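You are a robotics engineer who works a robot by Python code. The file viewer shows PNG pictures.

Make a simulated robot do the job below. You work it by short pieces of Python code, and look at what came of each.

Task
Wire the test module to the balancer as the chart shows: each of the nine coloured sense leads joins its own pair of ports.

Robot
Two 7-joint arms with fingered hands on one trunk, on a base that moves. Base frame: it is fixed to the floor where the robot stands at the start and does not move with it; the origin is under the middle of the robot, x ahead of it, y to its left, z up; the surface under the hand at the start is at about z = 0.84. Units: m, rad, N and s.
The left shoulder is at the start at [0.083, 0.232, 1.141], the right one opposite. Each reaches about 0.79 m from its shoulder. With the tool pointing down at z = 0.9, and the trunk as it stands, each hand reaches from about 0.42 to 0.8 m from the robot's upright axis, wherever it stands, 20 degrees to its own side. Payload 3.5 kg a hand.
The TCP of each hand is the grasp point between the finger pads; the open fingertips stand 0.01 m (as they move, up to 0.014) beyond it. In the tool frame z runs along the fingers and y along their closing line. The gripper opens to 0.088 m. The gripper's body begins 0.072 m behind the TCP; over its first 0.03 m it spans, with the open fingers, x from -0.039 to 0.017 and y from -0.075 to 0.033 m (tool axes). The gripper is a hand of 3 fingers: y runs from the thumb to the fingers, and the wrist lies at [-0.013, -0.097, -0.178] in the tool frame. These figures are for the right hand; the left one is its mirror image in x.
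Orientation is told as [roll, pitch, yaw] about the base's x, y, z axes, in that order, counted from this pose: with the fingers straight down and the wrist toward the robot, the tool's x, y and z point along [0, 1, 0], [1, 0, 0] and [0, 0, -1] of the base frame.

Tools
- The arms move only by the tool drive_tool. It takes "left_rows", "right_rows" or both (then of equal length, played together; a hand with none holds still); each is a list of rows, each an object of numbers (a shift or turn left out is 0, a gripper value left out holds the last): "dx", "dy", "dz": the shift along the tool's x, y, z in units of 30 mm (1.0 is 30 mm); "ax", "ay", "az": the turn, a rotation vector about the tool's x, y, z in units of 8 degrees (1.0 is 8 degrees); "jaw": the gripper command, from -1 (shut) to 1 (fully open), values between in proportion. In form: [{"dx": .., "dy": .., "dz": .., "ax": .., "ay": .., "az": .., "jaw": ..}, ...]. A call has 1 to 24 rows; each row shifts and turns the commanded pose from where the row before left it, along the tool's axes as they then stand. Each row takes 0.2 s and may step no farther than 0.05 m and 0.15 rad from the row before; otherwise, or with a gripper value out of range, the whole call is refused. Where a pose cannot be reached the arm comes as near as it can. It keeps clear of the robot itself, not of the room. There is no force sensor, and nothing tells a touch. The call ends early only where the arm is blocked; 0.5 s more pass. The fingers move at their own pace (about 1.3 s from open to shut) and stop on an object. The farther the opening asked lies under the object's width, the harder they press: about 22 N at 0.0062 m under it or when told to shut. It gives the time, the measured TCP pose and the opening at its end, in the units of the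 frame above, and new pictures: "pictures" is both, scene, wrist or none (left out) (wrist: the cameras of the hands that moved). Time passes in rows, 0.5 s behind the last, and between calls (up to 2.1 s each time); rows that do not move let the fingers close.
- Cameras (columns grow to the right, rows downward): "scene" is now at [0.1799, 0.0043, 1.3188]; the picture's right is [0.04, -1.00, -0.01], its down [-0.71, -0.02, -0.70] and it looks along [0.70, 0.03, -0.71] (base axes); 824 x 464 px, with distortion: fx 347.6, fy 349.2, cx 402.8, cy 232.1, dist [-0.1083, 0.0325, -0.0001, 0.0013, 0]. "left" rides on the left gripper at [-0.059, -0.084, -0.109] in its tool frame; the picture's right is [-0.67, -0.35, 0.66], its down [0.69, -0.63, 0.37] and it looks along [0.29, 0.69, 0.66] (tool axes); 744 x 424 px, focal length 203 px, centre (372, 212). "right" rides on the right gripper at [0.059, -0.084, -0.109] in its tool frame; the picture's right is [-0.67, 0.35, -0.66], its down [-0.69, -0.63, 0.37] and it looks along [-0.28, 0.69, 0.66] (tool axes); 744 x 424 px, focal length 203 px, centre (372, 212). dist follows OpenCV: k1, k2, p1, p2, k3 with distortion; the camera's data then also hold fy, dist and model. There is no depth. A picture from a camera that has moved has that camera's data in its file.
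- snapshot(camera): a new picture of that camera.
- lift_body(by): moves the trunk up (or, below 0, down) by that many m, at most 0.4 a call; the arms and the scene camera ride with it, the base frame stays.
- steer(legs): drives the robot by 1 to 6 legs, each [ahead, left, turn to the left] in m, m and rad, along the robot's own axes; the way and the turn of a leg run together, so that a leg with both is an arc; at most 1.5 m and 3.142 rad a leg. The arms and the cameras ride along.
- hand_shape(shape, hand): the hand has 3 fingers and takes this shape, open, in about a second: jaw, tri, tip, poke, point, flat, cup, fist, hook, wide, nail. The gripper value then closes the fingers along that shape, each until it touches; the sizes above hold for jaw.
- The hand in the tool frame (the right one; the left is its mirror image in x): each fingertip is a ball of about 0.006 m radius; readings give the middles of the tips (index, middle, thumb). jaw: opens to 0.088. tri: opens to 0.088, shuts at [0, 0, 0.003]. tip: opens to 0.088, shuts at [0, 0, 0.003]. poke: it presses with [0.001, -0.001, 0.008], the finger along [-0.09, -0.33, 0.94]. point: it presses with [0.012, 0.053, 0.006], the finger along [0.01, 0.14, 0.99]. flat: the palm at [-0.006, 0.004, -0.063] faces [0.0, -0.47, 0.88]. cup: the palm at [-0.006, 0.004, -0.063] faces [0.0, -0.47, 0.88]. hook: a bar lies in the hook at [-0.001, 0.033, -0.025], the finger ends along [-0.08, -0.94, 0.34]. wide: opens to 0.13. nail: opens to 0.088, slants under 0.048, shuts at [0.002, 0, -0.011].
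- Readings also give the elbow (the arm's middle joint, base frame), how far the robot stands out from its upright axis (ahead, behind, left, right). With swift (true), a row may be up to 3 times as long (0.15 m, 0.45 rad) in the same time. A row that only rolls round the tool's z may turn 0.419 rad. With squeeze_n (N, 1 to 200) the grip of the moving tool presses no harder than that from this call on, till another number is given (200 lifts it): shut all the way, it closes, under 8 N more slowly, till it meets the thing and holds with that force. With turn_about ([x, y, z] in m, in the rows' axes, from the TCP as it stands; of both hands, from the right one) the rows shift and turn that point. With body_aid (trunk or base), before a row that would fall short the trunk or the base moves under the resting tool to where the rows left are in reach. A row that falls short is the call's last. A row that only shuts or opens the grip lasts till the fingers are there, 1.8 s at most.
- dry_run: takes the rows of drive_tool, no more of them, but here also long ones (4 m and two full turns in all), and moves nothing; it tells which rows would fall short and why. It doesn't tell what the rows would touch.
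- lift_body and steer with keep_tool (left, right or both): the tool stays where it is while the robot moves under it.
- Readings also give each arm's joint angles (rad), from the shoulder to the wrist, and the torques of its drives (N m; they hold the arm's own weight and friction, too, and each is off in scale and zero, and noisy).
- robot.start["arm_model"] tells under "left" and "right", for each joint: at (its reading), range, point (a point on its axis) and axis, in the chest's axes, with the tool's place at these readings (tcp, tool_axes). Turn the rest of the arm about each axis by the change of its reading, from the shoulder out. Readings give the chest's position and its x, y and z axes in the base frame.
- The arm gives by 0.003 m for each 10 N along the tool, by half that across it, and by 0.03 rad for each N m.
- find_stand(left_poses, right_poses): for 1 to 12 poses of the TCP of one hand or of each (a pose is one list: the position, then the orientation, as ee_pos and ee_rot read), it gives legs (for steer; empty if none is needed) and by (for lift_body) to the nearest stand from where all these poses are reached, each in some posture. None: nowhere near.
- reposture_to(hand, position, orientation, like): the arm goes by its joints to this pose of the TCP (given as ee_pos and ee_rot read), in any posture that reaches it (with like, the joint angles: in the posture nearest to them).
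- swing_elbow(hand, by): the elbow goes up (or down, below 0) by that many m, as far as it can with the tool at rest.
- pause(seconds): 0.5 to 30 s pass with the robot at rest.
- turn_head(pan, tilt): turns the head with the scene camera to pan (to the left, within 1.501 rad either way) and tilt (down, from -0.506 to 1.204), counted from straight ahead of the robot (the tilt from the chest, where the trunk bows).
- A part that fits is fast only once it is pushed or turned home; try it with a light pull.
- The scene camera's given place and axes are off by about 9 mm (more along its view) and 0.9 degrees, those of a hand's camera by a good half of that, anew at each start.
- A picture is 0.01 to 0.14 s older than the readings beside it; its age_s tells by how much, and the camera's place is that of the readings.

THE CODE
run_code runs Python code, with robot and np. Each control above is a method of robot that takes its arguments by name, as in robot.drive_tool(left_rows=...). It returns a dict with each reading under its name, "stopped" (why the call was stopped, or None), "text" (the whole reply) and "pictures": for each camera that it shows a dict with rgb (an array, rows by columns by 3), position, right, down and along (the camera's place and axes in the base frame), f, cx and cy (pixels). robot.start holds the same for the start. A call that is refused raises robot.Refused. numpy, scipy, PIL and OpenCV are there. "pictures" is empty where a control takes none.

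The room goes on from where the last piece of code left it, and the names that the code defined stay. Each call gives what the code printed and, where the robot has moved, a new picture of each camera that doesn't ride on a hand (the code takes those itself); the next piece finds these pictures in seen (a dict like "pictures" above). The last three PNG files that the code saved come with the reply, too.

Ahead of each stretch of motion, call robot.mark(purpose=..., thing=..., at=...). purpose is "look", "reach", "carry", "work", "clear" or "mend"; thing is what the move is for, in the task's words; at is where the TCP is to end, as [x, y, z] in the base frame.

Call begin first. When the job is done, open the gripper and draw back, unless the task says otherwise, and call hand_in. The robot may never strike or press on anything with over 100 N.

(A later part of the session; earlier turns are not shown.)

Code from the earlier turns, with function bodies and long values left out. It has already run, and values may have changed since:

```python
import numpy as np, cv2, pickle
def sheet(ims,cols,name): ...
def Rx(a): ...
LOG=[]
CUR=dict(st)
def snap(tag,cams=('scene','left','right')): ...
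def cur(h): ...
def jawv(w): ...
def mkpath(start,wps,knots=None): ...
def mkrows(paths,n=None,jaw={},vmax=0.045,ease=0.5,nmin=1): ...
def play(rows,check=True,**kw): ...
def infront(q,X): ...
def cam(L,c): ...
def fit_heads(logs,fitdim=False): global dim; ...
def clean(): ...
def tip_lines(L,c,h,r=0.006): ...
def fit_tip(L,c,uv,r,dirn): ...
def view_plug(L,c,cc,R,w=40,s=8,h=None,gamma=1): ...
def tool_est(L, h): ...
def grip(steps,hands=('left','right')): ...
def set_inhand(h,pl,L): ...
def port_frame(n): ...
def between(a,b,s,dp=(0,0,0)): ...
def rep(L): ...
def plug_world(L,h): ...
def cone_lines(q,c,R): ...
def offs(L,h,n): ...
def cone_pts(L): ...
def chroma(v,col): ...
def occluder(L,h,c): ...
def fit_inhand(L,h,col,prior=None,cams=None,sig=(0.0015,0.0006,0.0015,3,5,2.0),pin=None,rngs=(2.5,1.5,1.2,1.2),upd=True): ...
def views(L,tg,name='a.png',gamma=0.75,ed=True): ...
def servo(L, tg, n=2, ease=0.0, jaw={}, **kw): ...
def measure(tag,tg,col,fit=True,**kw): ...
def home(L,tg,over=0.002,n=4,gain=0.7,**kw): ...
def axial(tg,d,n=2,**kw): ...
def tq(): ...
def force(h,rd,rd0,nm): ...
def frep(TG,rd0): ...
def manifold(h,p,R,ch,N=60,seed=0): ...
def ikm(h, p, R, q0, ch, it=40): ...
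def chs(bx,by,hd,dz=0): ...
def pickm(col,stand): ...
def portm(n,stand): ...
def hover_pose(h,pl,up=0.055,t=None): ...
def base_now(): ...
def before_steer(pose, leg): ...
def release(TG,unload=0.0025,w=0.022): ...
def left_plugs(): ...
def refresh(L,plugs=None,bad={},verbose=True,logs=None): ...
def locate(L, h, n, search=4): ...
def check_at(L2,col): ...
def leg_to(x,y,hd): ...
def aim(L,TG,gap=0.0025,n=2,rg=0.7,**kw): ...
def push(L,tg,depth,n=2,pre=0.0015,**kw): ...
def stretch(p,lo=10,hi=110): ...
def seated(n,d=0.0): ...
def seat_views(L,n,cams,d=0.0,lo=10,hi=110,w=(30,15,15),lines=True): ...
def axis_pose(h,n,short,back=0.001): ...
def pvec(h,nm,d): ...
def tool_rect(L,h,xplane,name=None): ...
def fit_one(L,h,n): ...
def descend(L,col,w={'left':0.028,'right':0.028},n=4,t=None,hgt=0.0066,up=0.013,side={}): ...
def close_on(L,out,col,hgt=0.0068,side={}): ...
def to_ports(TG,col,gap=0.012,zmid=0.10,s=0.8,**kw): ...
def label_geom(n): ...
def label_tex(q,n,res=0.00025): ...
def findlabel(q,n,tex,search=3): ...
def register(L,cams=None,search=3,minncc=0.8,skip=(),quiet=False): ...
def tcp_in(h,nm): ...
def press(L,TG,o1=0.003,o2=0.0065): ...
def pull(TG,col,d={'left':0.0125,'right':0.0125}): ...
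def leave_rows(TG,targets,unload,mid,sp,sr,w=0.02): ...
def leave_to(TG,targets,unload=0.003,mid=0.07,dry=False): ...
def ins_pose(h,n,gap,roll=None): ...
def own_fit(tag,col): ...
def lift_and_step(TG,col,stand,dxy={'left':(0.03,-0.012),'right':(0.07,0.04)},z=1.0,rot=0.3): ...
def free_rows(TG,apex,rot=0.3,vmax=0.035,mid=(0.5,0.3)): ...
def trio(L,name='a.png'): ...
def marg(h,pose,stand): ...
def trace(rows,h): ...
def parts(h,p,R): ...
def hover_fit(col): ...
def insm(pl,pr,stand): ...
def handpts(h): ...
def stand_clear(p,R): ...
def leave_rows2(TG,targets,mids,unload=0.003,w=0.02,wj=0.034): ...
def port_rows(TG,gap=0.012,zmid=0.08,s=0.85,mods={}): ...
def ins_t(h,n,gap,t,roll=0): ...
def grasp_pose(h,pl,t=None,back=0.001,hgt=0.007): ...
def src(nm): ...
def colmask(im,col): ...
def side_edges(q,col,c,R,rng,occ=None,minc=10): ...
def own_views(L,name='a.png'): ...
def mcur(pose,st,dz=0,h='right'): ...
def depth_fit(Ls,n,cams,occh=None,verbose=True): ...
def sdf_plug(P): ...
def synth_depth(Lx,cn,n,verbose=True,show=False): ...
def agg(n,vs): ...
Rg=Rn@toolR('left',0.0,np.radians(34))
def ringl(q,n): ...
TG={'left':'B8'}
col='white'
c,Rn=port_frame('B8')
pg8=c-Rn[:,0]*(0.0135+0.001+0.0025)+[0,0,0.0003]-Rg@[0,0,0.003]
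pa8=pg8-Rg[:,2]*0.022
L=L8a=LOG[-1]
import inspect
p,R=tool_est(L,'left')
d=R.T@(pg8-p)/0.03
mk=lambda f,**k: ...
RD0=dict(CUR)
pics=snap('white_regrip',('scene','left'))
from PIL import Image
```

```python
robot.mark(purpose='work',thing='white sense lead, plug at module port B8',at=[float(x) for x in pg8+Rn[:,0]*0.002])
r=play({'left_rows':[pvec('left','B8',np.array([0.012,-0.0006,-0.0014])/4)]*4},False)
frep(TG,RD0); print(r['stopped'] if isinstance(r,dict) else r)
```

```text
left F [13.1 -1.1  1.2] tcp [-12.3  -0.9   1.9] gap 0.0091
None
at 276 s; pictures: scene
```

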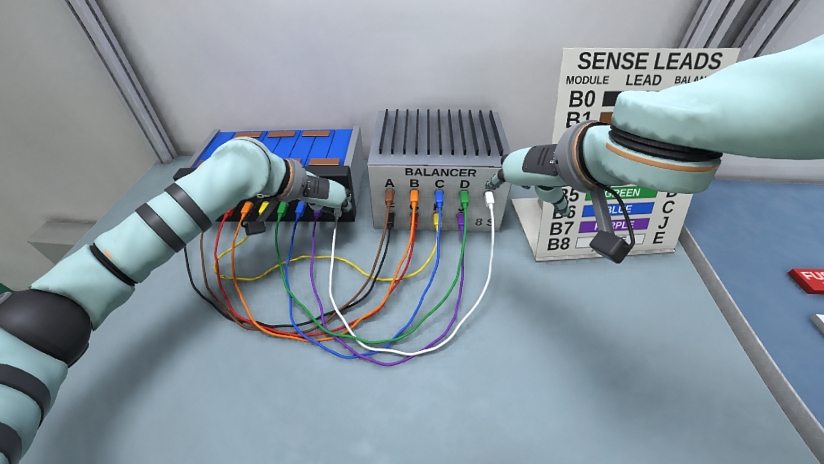

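```python
r=play({'left_rows':[pvec('left','B8',np.array([-0.010,0.0005,0.0012])/3)]*3},False)
frep(TG,RD0); print(r['stopped'])
```

```text
left F [-0.3 -0.5  1.1] tcp [-15.3  -0.4   1.2] gap 0.0086
None
at 277 s; pictures: scene
```

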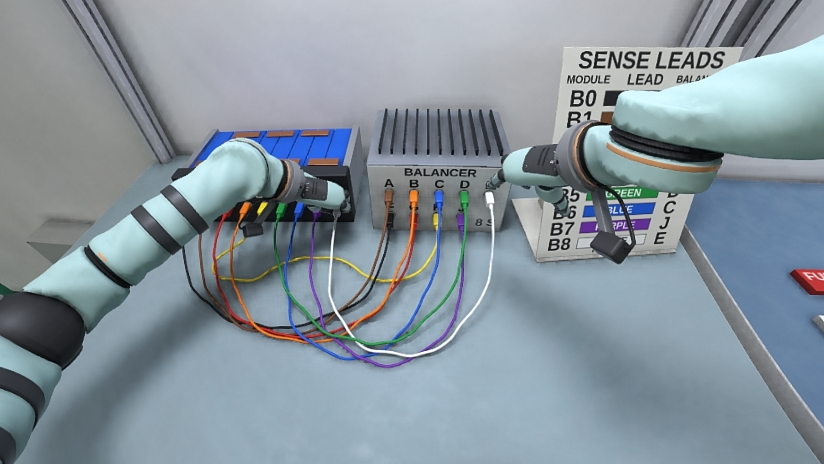

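```python
r=play({'left_rows':[pvec('left','B8',np.array([-0.0018,0,0]))]},False)
frep(TG,RD0); print(r['stopped'])
```

```text
left F [-3.4  0.2  0.9] tcp [-15.8  -0.6   0.9] gap 0.0081
None
at 277 s; pictures: scene
```

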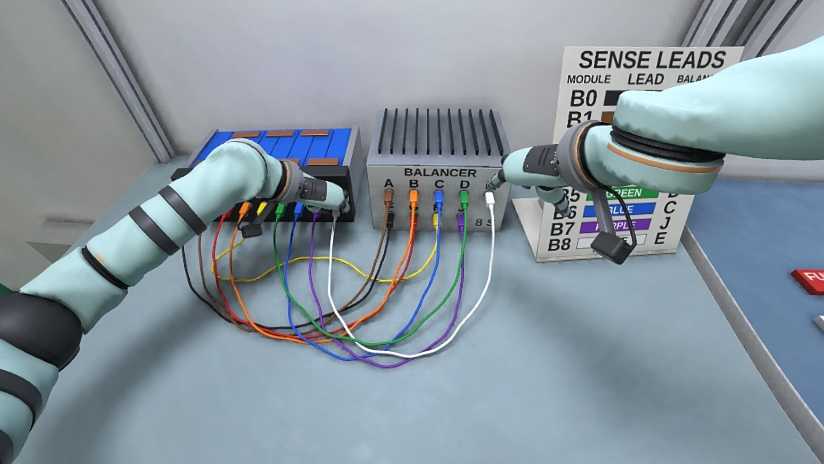

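```python
r=play({'left_rows':[pvec('left','B8',np.array([0.003,0,0]))]*2},False)
frep(TG,RD0); print(r['stopped'])
robot.mark(purpose='clear',thing='white sense lead, plug at module port B8',at=[0.69,0.27,1.02])
r=play({'left_rows':[dict(jaw=jawv(0.022))]},False)
frep(TG,RD0); print(r['stopped'])
print(cur('left'))
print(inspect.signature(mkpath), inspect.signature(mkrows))
print(CUR['left_ee_rot'], CUR['left_ee_pos'])
```

```text
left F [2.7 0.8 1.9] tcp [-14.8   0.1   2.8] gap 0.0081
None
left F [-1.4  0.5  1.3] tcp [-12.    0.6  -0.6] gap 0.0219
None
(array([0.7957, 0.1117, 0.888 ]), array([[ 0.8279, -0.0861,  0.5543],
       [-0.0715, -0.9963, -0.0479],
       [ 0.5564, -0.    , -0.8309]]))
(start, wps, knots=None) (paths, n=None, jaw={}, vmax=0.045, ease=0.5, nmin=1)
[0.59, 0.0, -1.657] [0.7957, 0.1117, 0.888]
at 279 s; pictures: scene
```

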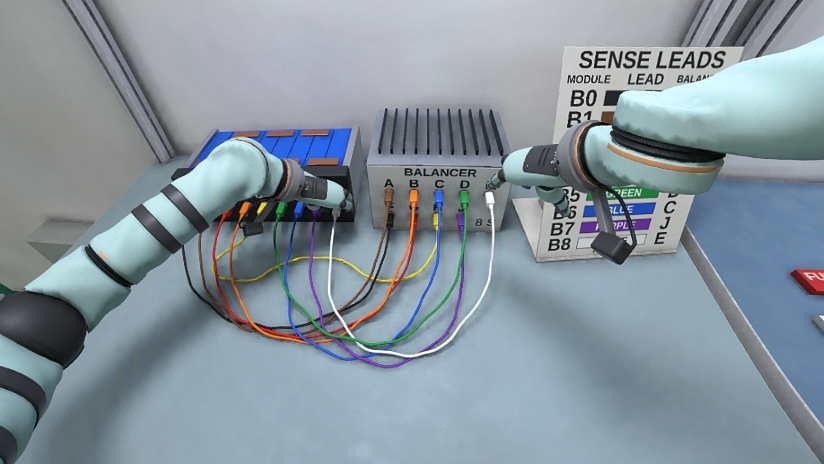

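```python
from scipy.spatial.transform import Rotation as Rot_
p0,R0c=cur('left')
p1=p0-R0c[:,2]*0.04+np.array([0,0,0.010])
Rz30=Rot_.from_euler('z',np.radians(30)).as_matrix()
p2=np.array([0.69,0.25,1.02]); R2=Rz30@R0c
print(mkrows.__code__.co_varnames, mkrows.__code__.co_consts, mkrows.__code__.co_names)
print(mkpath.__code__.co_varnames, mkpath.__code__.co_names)
try:
    path=mkpath((p0,R0c),[(p1,R0c),(p2,R2)])
    rows=mkrows({'left':path})
    print(type(rows), rows.keys())
    p=p0.copy(); R=R0c.copy()
    for rw in rows['left_rows']:
        p=p+R@np.array([rw.get('dx',0),rw.get('dy',0),rw.get('dz',0)])*0.03
        R=R@Rot_.from_rotvec(np.radians(8)*np.array([rw.get('ax',0),rw.get('ay',0),rw.get('az',0)])).as_matrix()
        print(np.round(p,4), np.round(R0c.T@(p-p0)*1000,1), rw.get('jaw'))
    print(robot.dry_run(**rows)['text'])
except Exception as e:
    import traceback; traceback.print_exc()
```

```text
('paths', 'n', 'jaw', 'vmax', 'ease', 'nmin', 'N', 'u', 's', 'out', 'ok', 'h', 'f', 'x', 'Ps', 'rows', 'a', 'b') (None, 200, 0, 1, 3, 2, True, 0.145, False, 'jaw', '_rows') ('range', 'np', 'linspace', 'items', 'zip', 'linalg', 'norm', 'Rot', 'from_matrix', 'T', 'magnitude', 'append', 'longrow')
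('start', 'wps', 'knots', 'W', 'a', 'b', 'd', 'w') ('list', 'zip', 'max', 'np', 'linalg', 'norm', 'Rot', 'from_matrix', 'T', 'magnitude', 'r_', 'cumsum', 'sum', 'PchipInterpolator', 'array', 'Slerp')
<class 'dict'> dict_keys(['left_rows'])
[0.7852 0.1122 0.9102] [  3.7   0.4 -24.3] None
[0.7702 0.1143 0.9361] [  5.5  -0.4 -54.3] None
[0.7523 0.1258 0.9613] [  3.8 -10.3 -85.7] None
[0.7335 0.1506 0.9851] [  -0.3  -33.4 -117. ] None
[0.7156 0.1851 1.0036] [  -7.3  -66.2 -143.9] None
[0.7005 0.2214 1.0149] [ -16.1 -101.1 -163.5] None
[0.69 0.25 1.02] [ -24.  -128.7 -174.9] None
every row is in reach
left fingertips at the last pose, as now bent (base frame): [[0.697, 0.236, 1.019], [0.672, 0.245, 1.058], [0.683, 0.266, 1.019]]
at 279 s; pictures: scene
```

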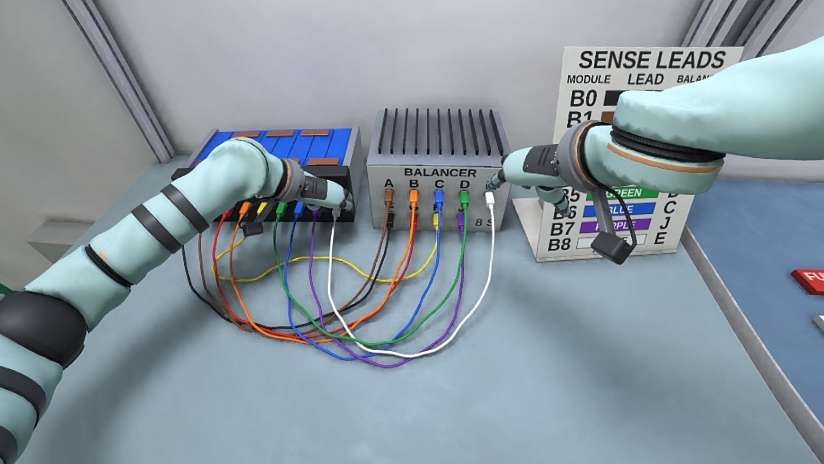

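```python
rows['left_rows'][2]['jaw']=1.0
robot.mark(purpose='clear',thing='white sense lead, plug at module port B8',at=[0.69,0.25,1.02])
r=play(rows,False); print(r['stopped'], cur('left')[0], CUR['left_finger_gap'], CUR['right_finger_gap'])
pics=snap('final')
Image.fromarray(pics['scene']['rgb']).crop((150,30,760,390)).resize((1830,1080),Image.LANCZOS).save('fs.png')
Image.fromarray(pics['left']['rgb']).resize((1488,848),Image.LANCZOS).save('fl.png')
Image.fromarray(pics['right']['rgb']).resize((1488,848),Image.LANCZOS).save('fr.png')
```

```text
None [0.6874 0.2498 1.0198] 0.0846 0.0865
at 281 s; pictures: scene, fs.png, fl.png, fr.png
```

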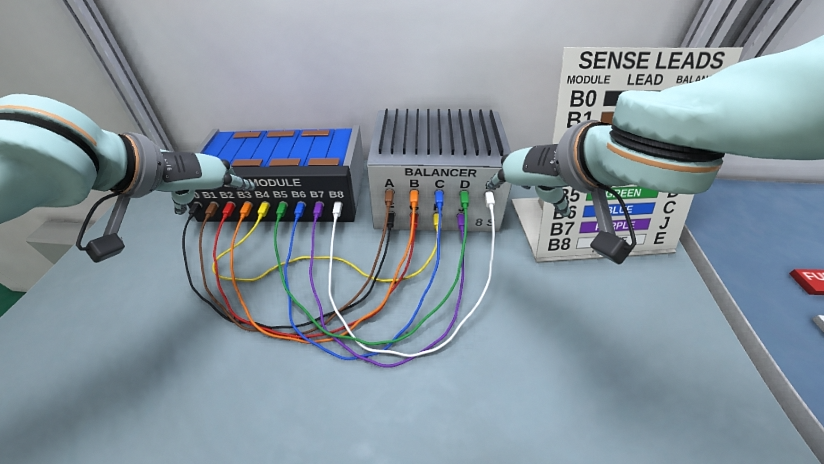

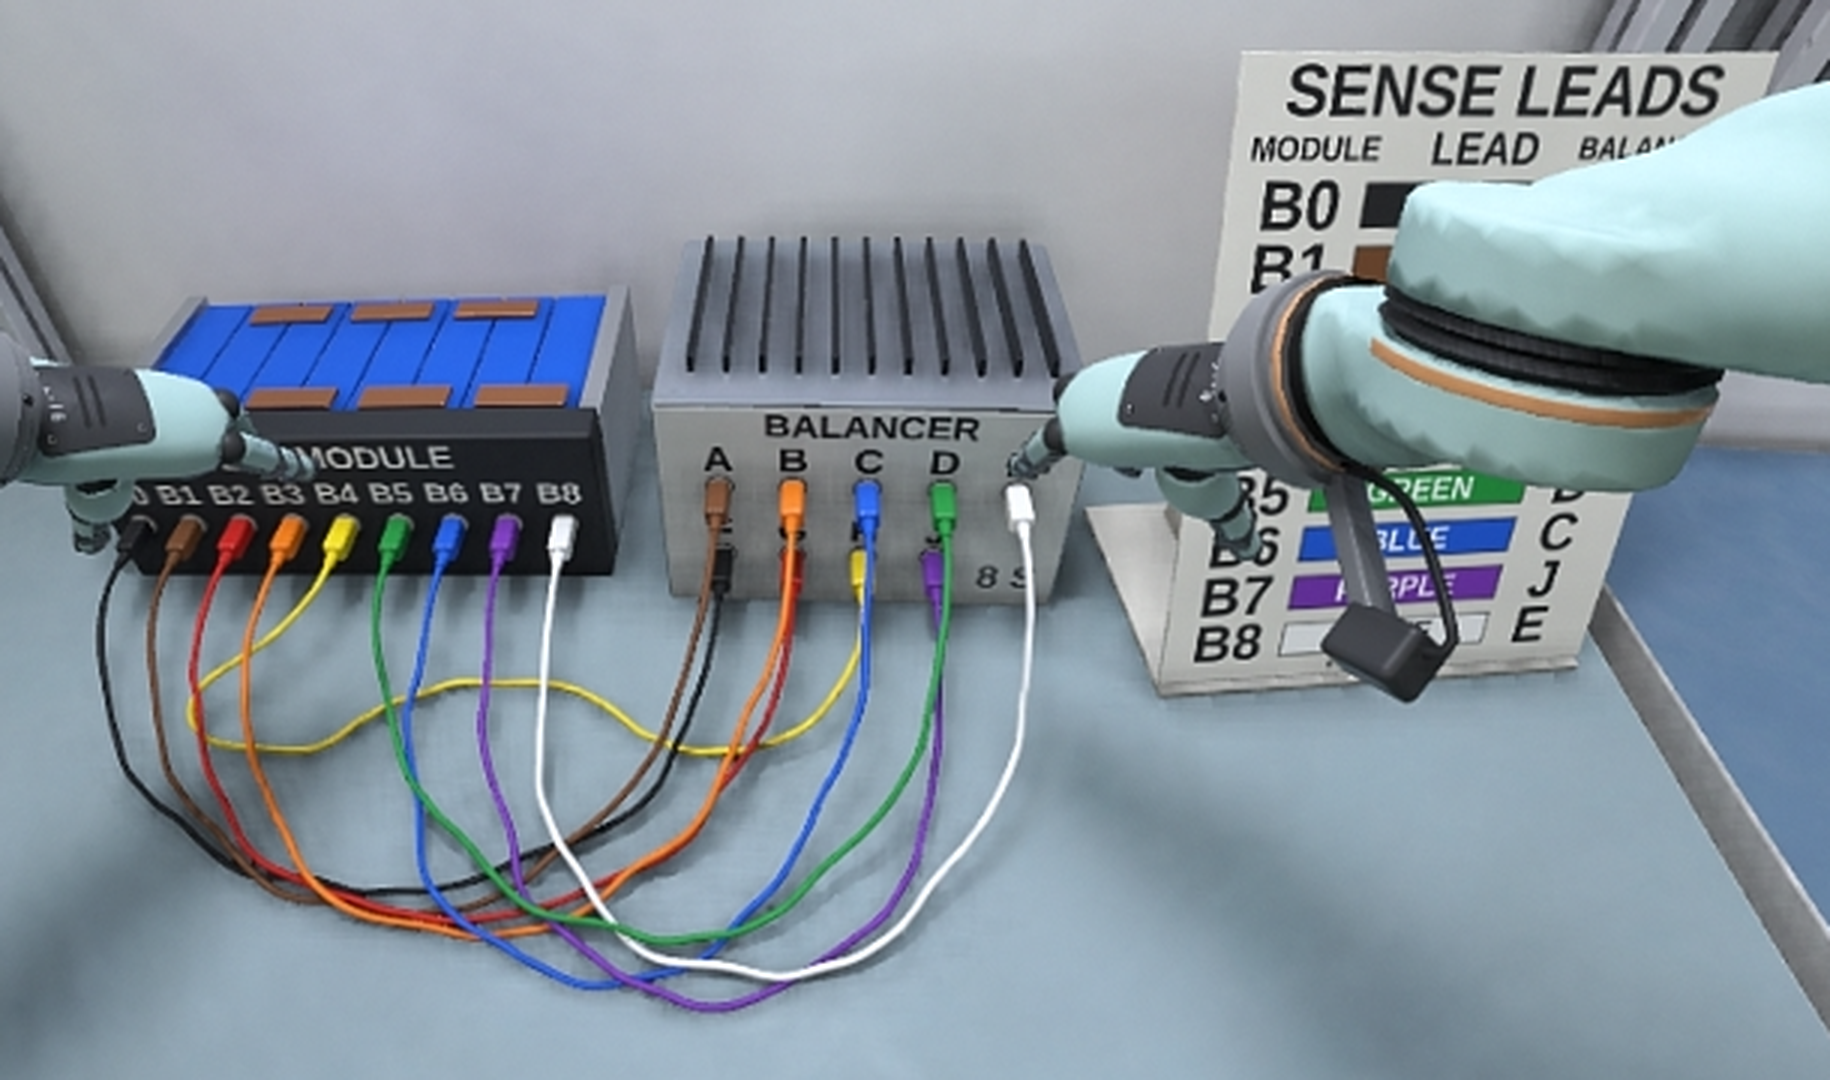

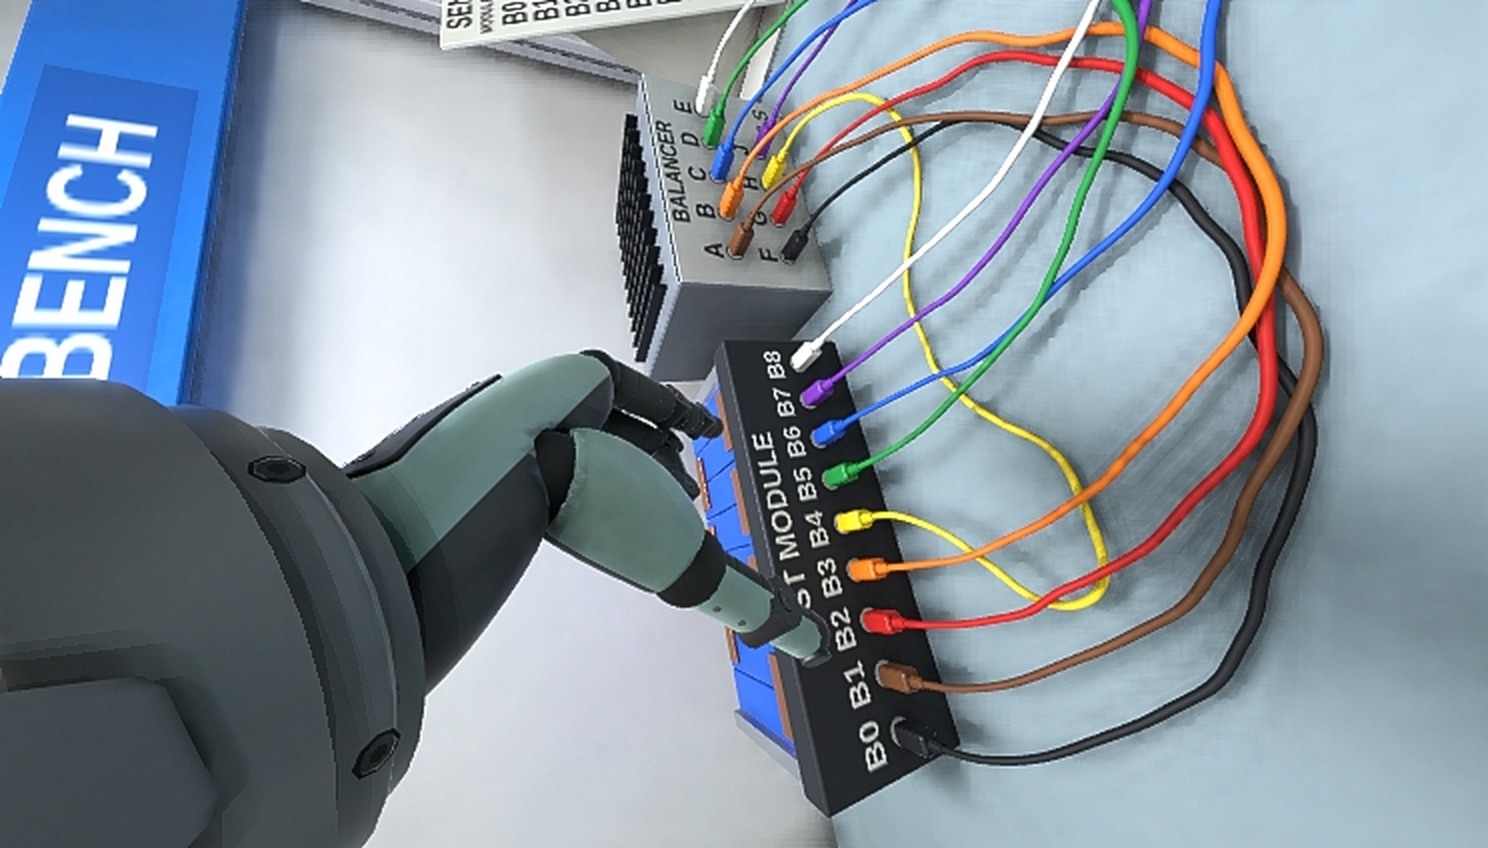

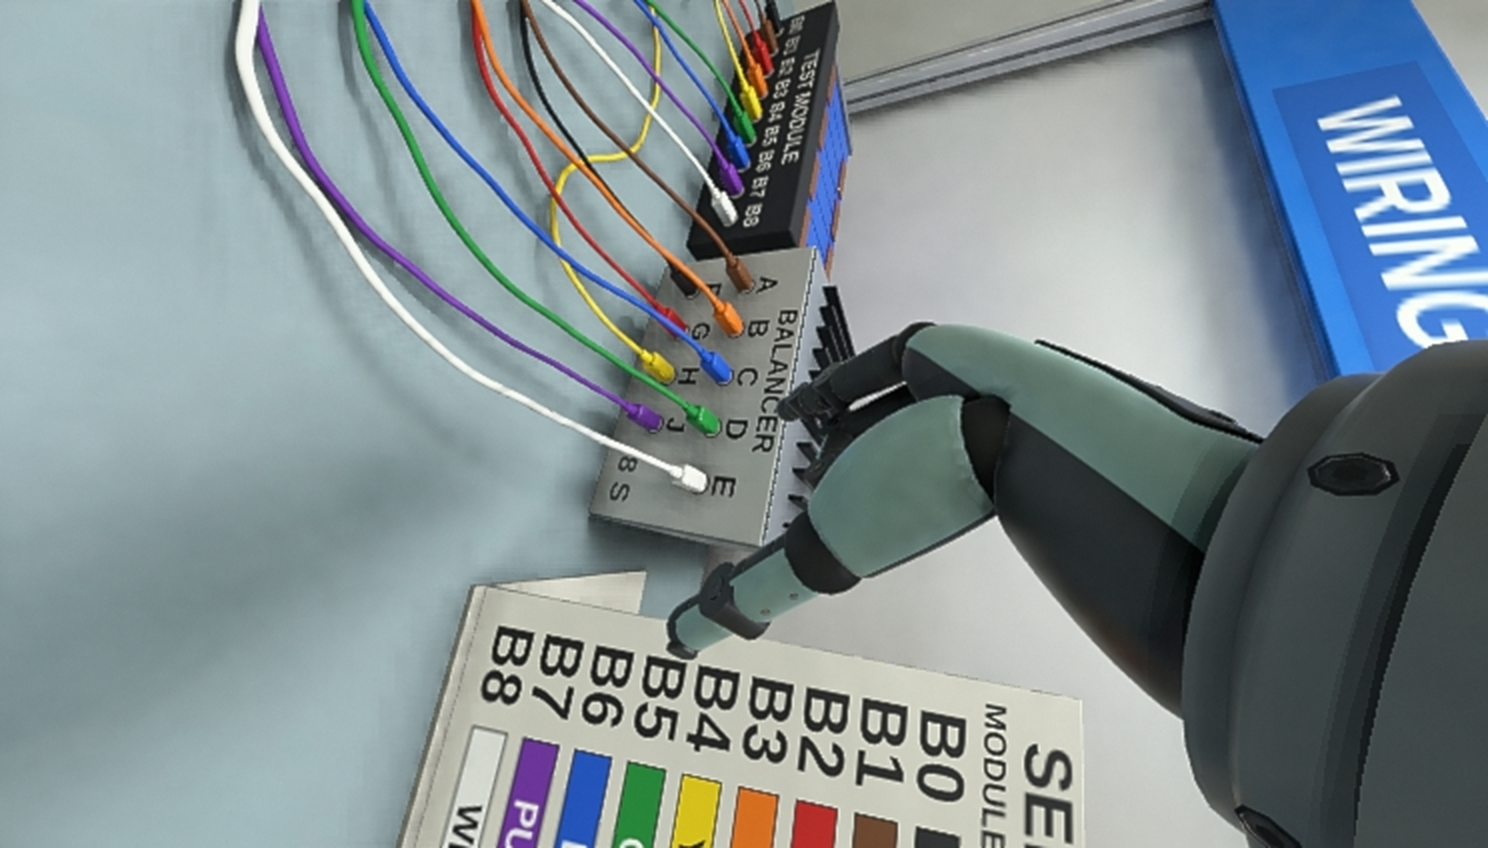

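```python
st=robot.start['pictures']['scene']['rgb']
Image.fromarray(st).resize((1648,928),Image.LANCZOS).save('st.png')
# average a few stills to lower the grain
def avg(c,n=6):
    return np.mean([robot.snapshot(camera=c)['pictures'][c]['rgb'].astype(float) for _ in range(n)],0).astype(np.uint8)
al=avg('left'); ar=avg('right')
Image.fromarray(al).crop((375,160,495,400)).rotate(-90,expand=True).resize((1680,840),Image.LANCZOS).save('zl.png')
Image.fromarray(ar).crop((295,10,415,260)).rotate(90,expand=True).resize((1750,840),Image.LANCZOS).save('zr.png')
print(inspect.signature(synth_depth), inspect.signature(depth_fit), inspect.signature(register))
```

```text
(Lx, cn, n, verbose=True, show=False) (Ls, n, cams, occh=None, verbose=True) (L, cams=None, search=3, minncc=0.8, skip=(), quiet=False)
at 281 s; pictures: st.png, zl.png, zr.png
```

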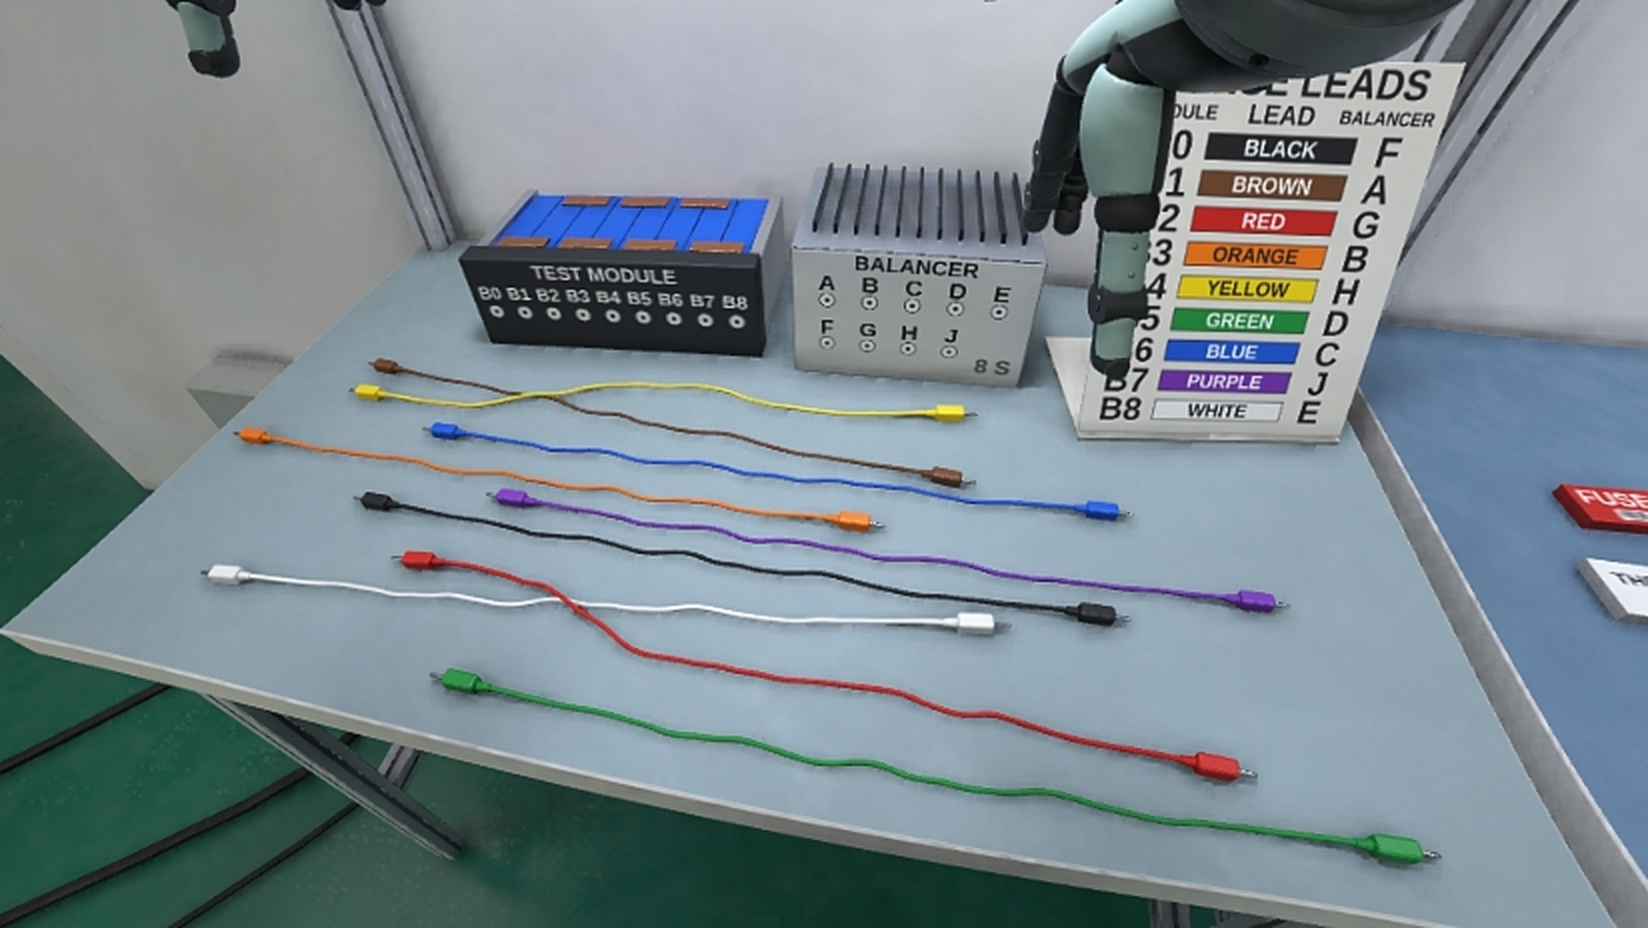

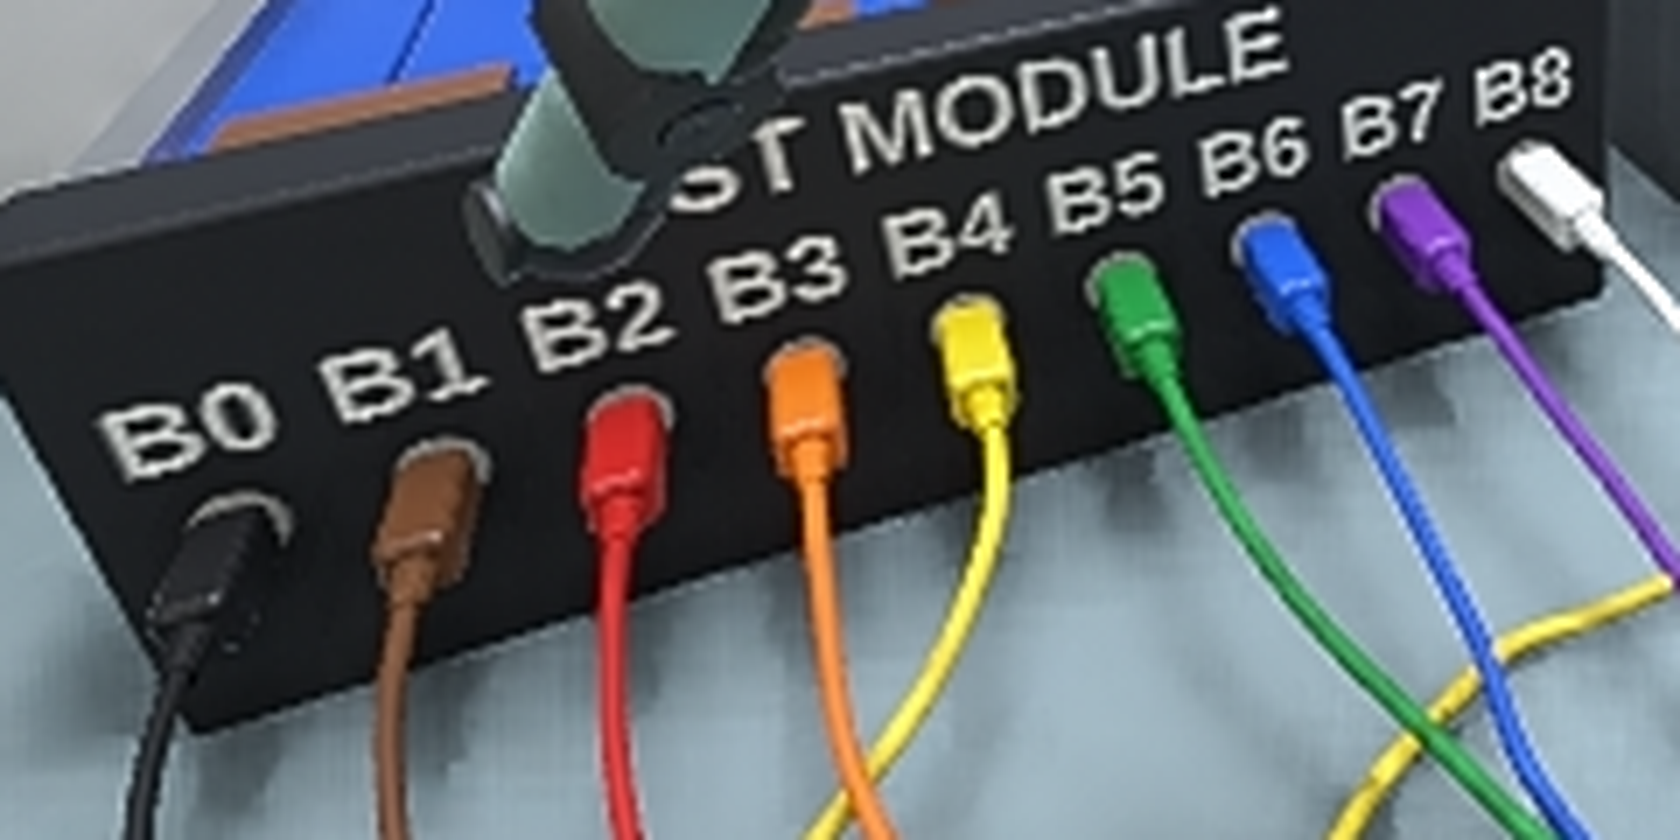

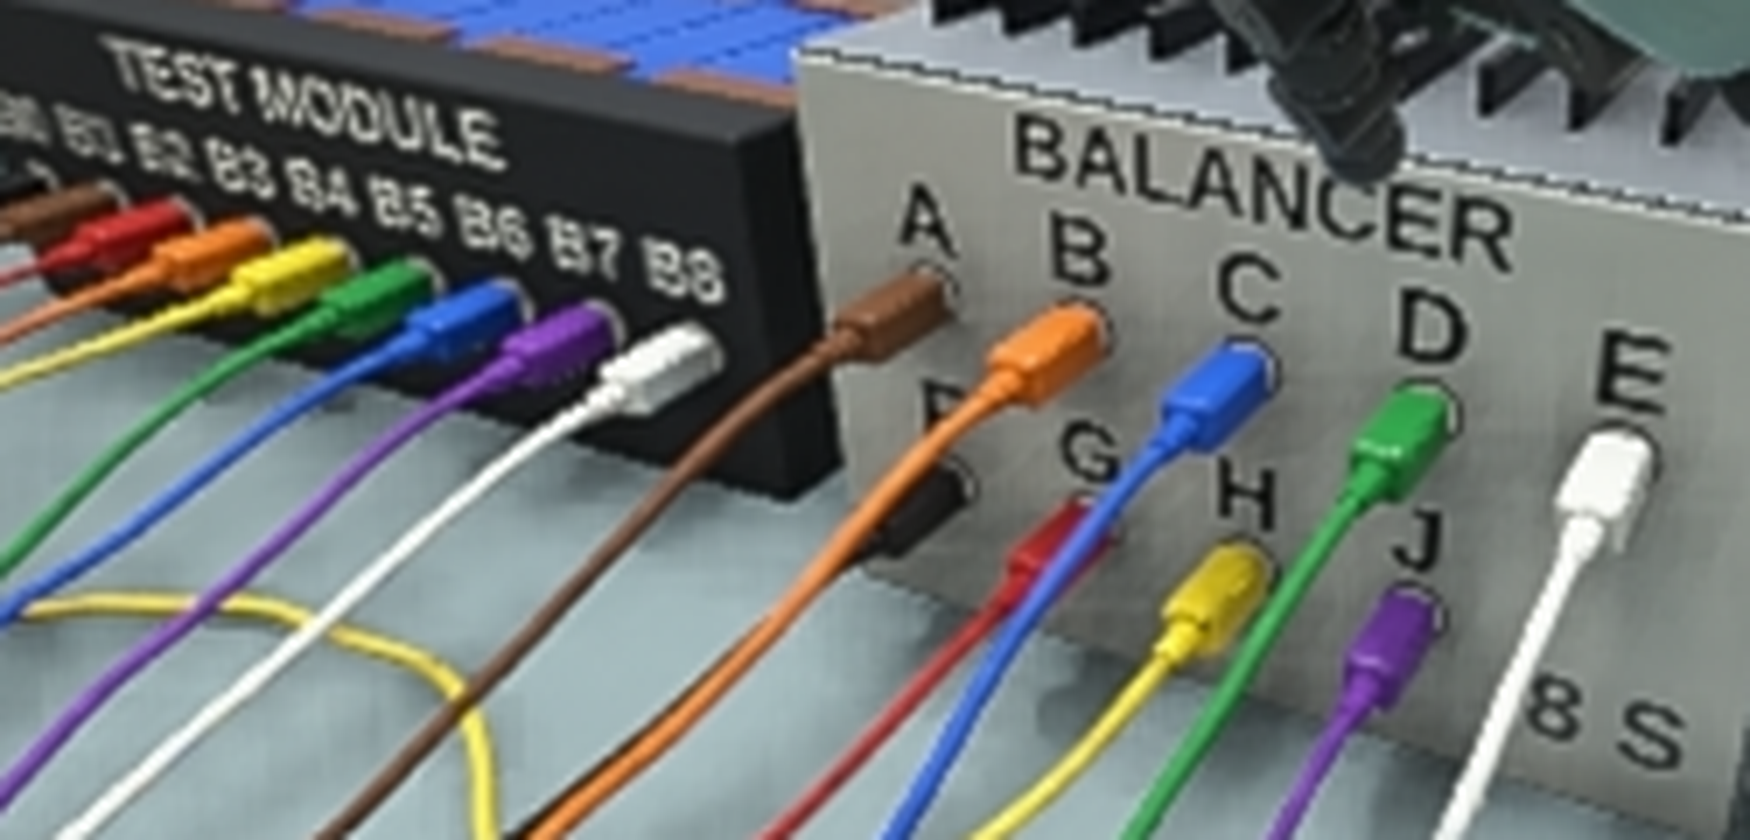

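Request:
hand_in()

```text
Handed in.
```

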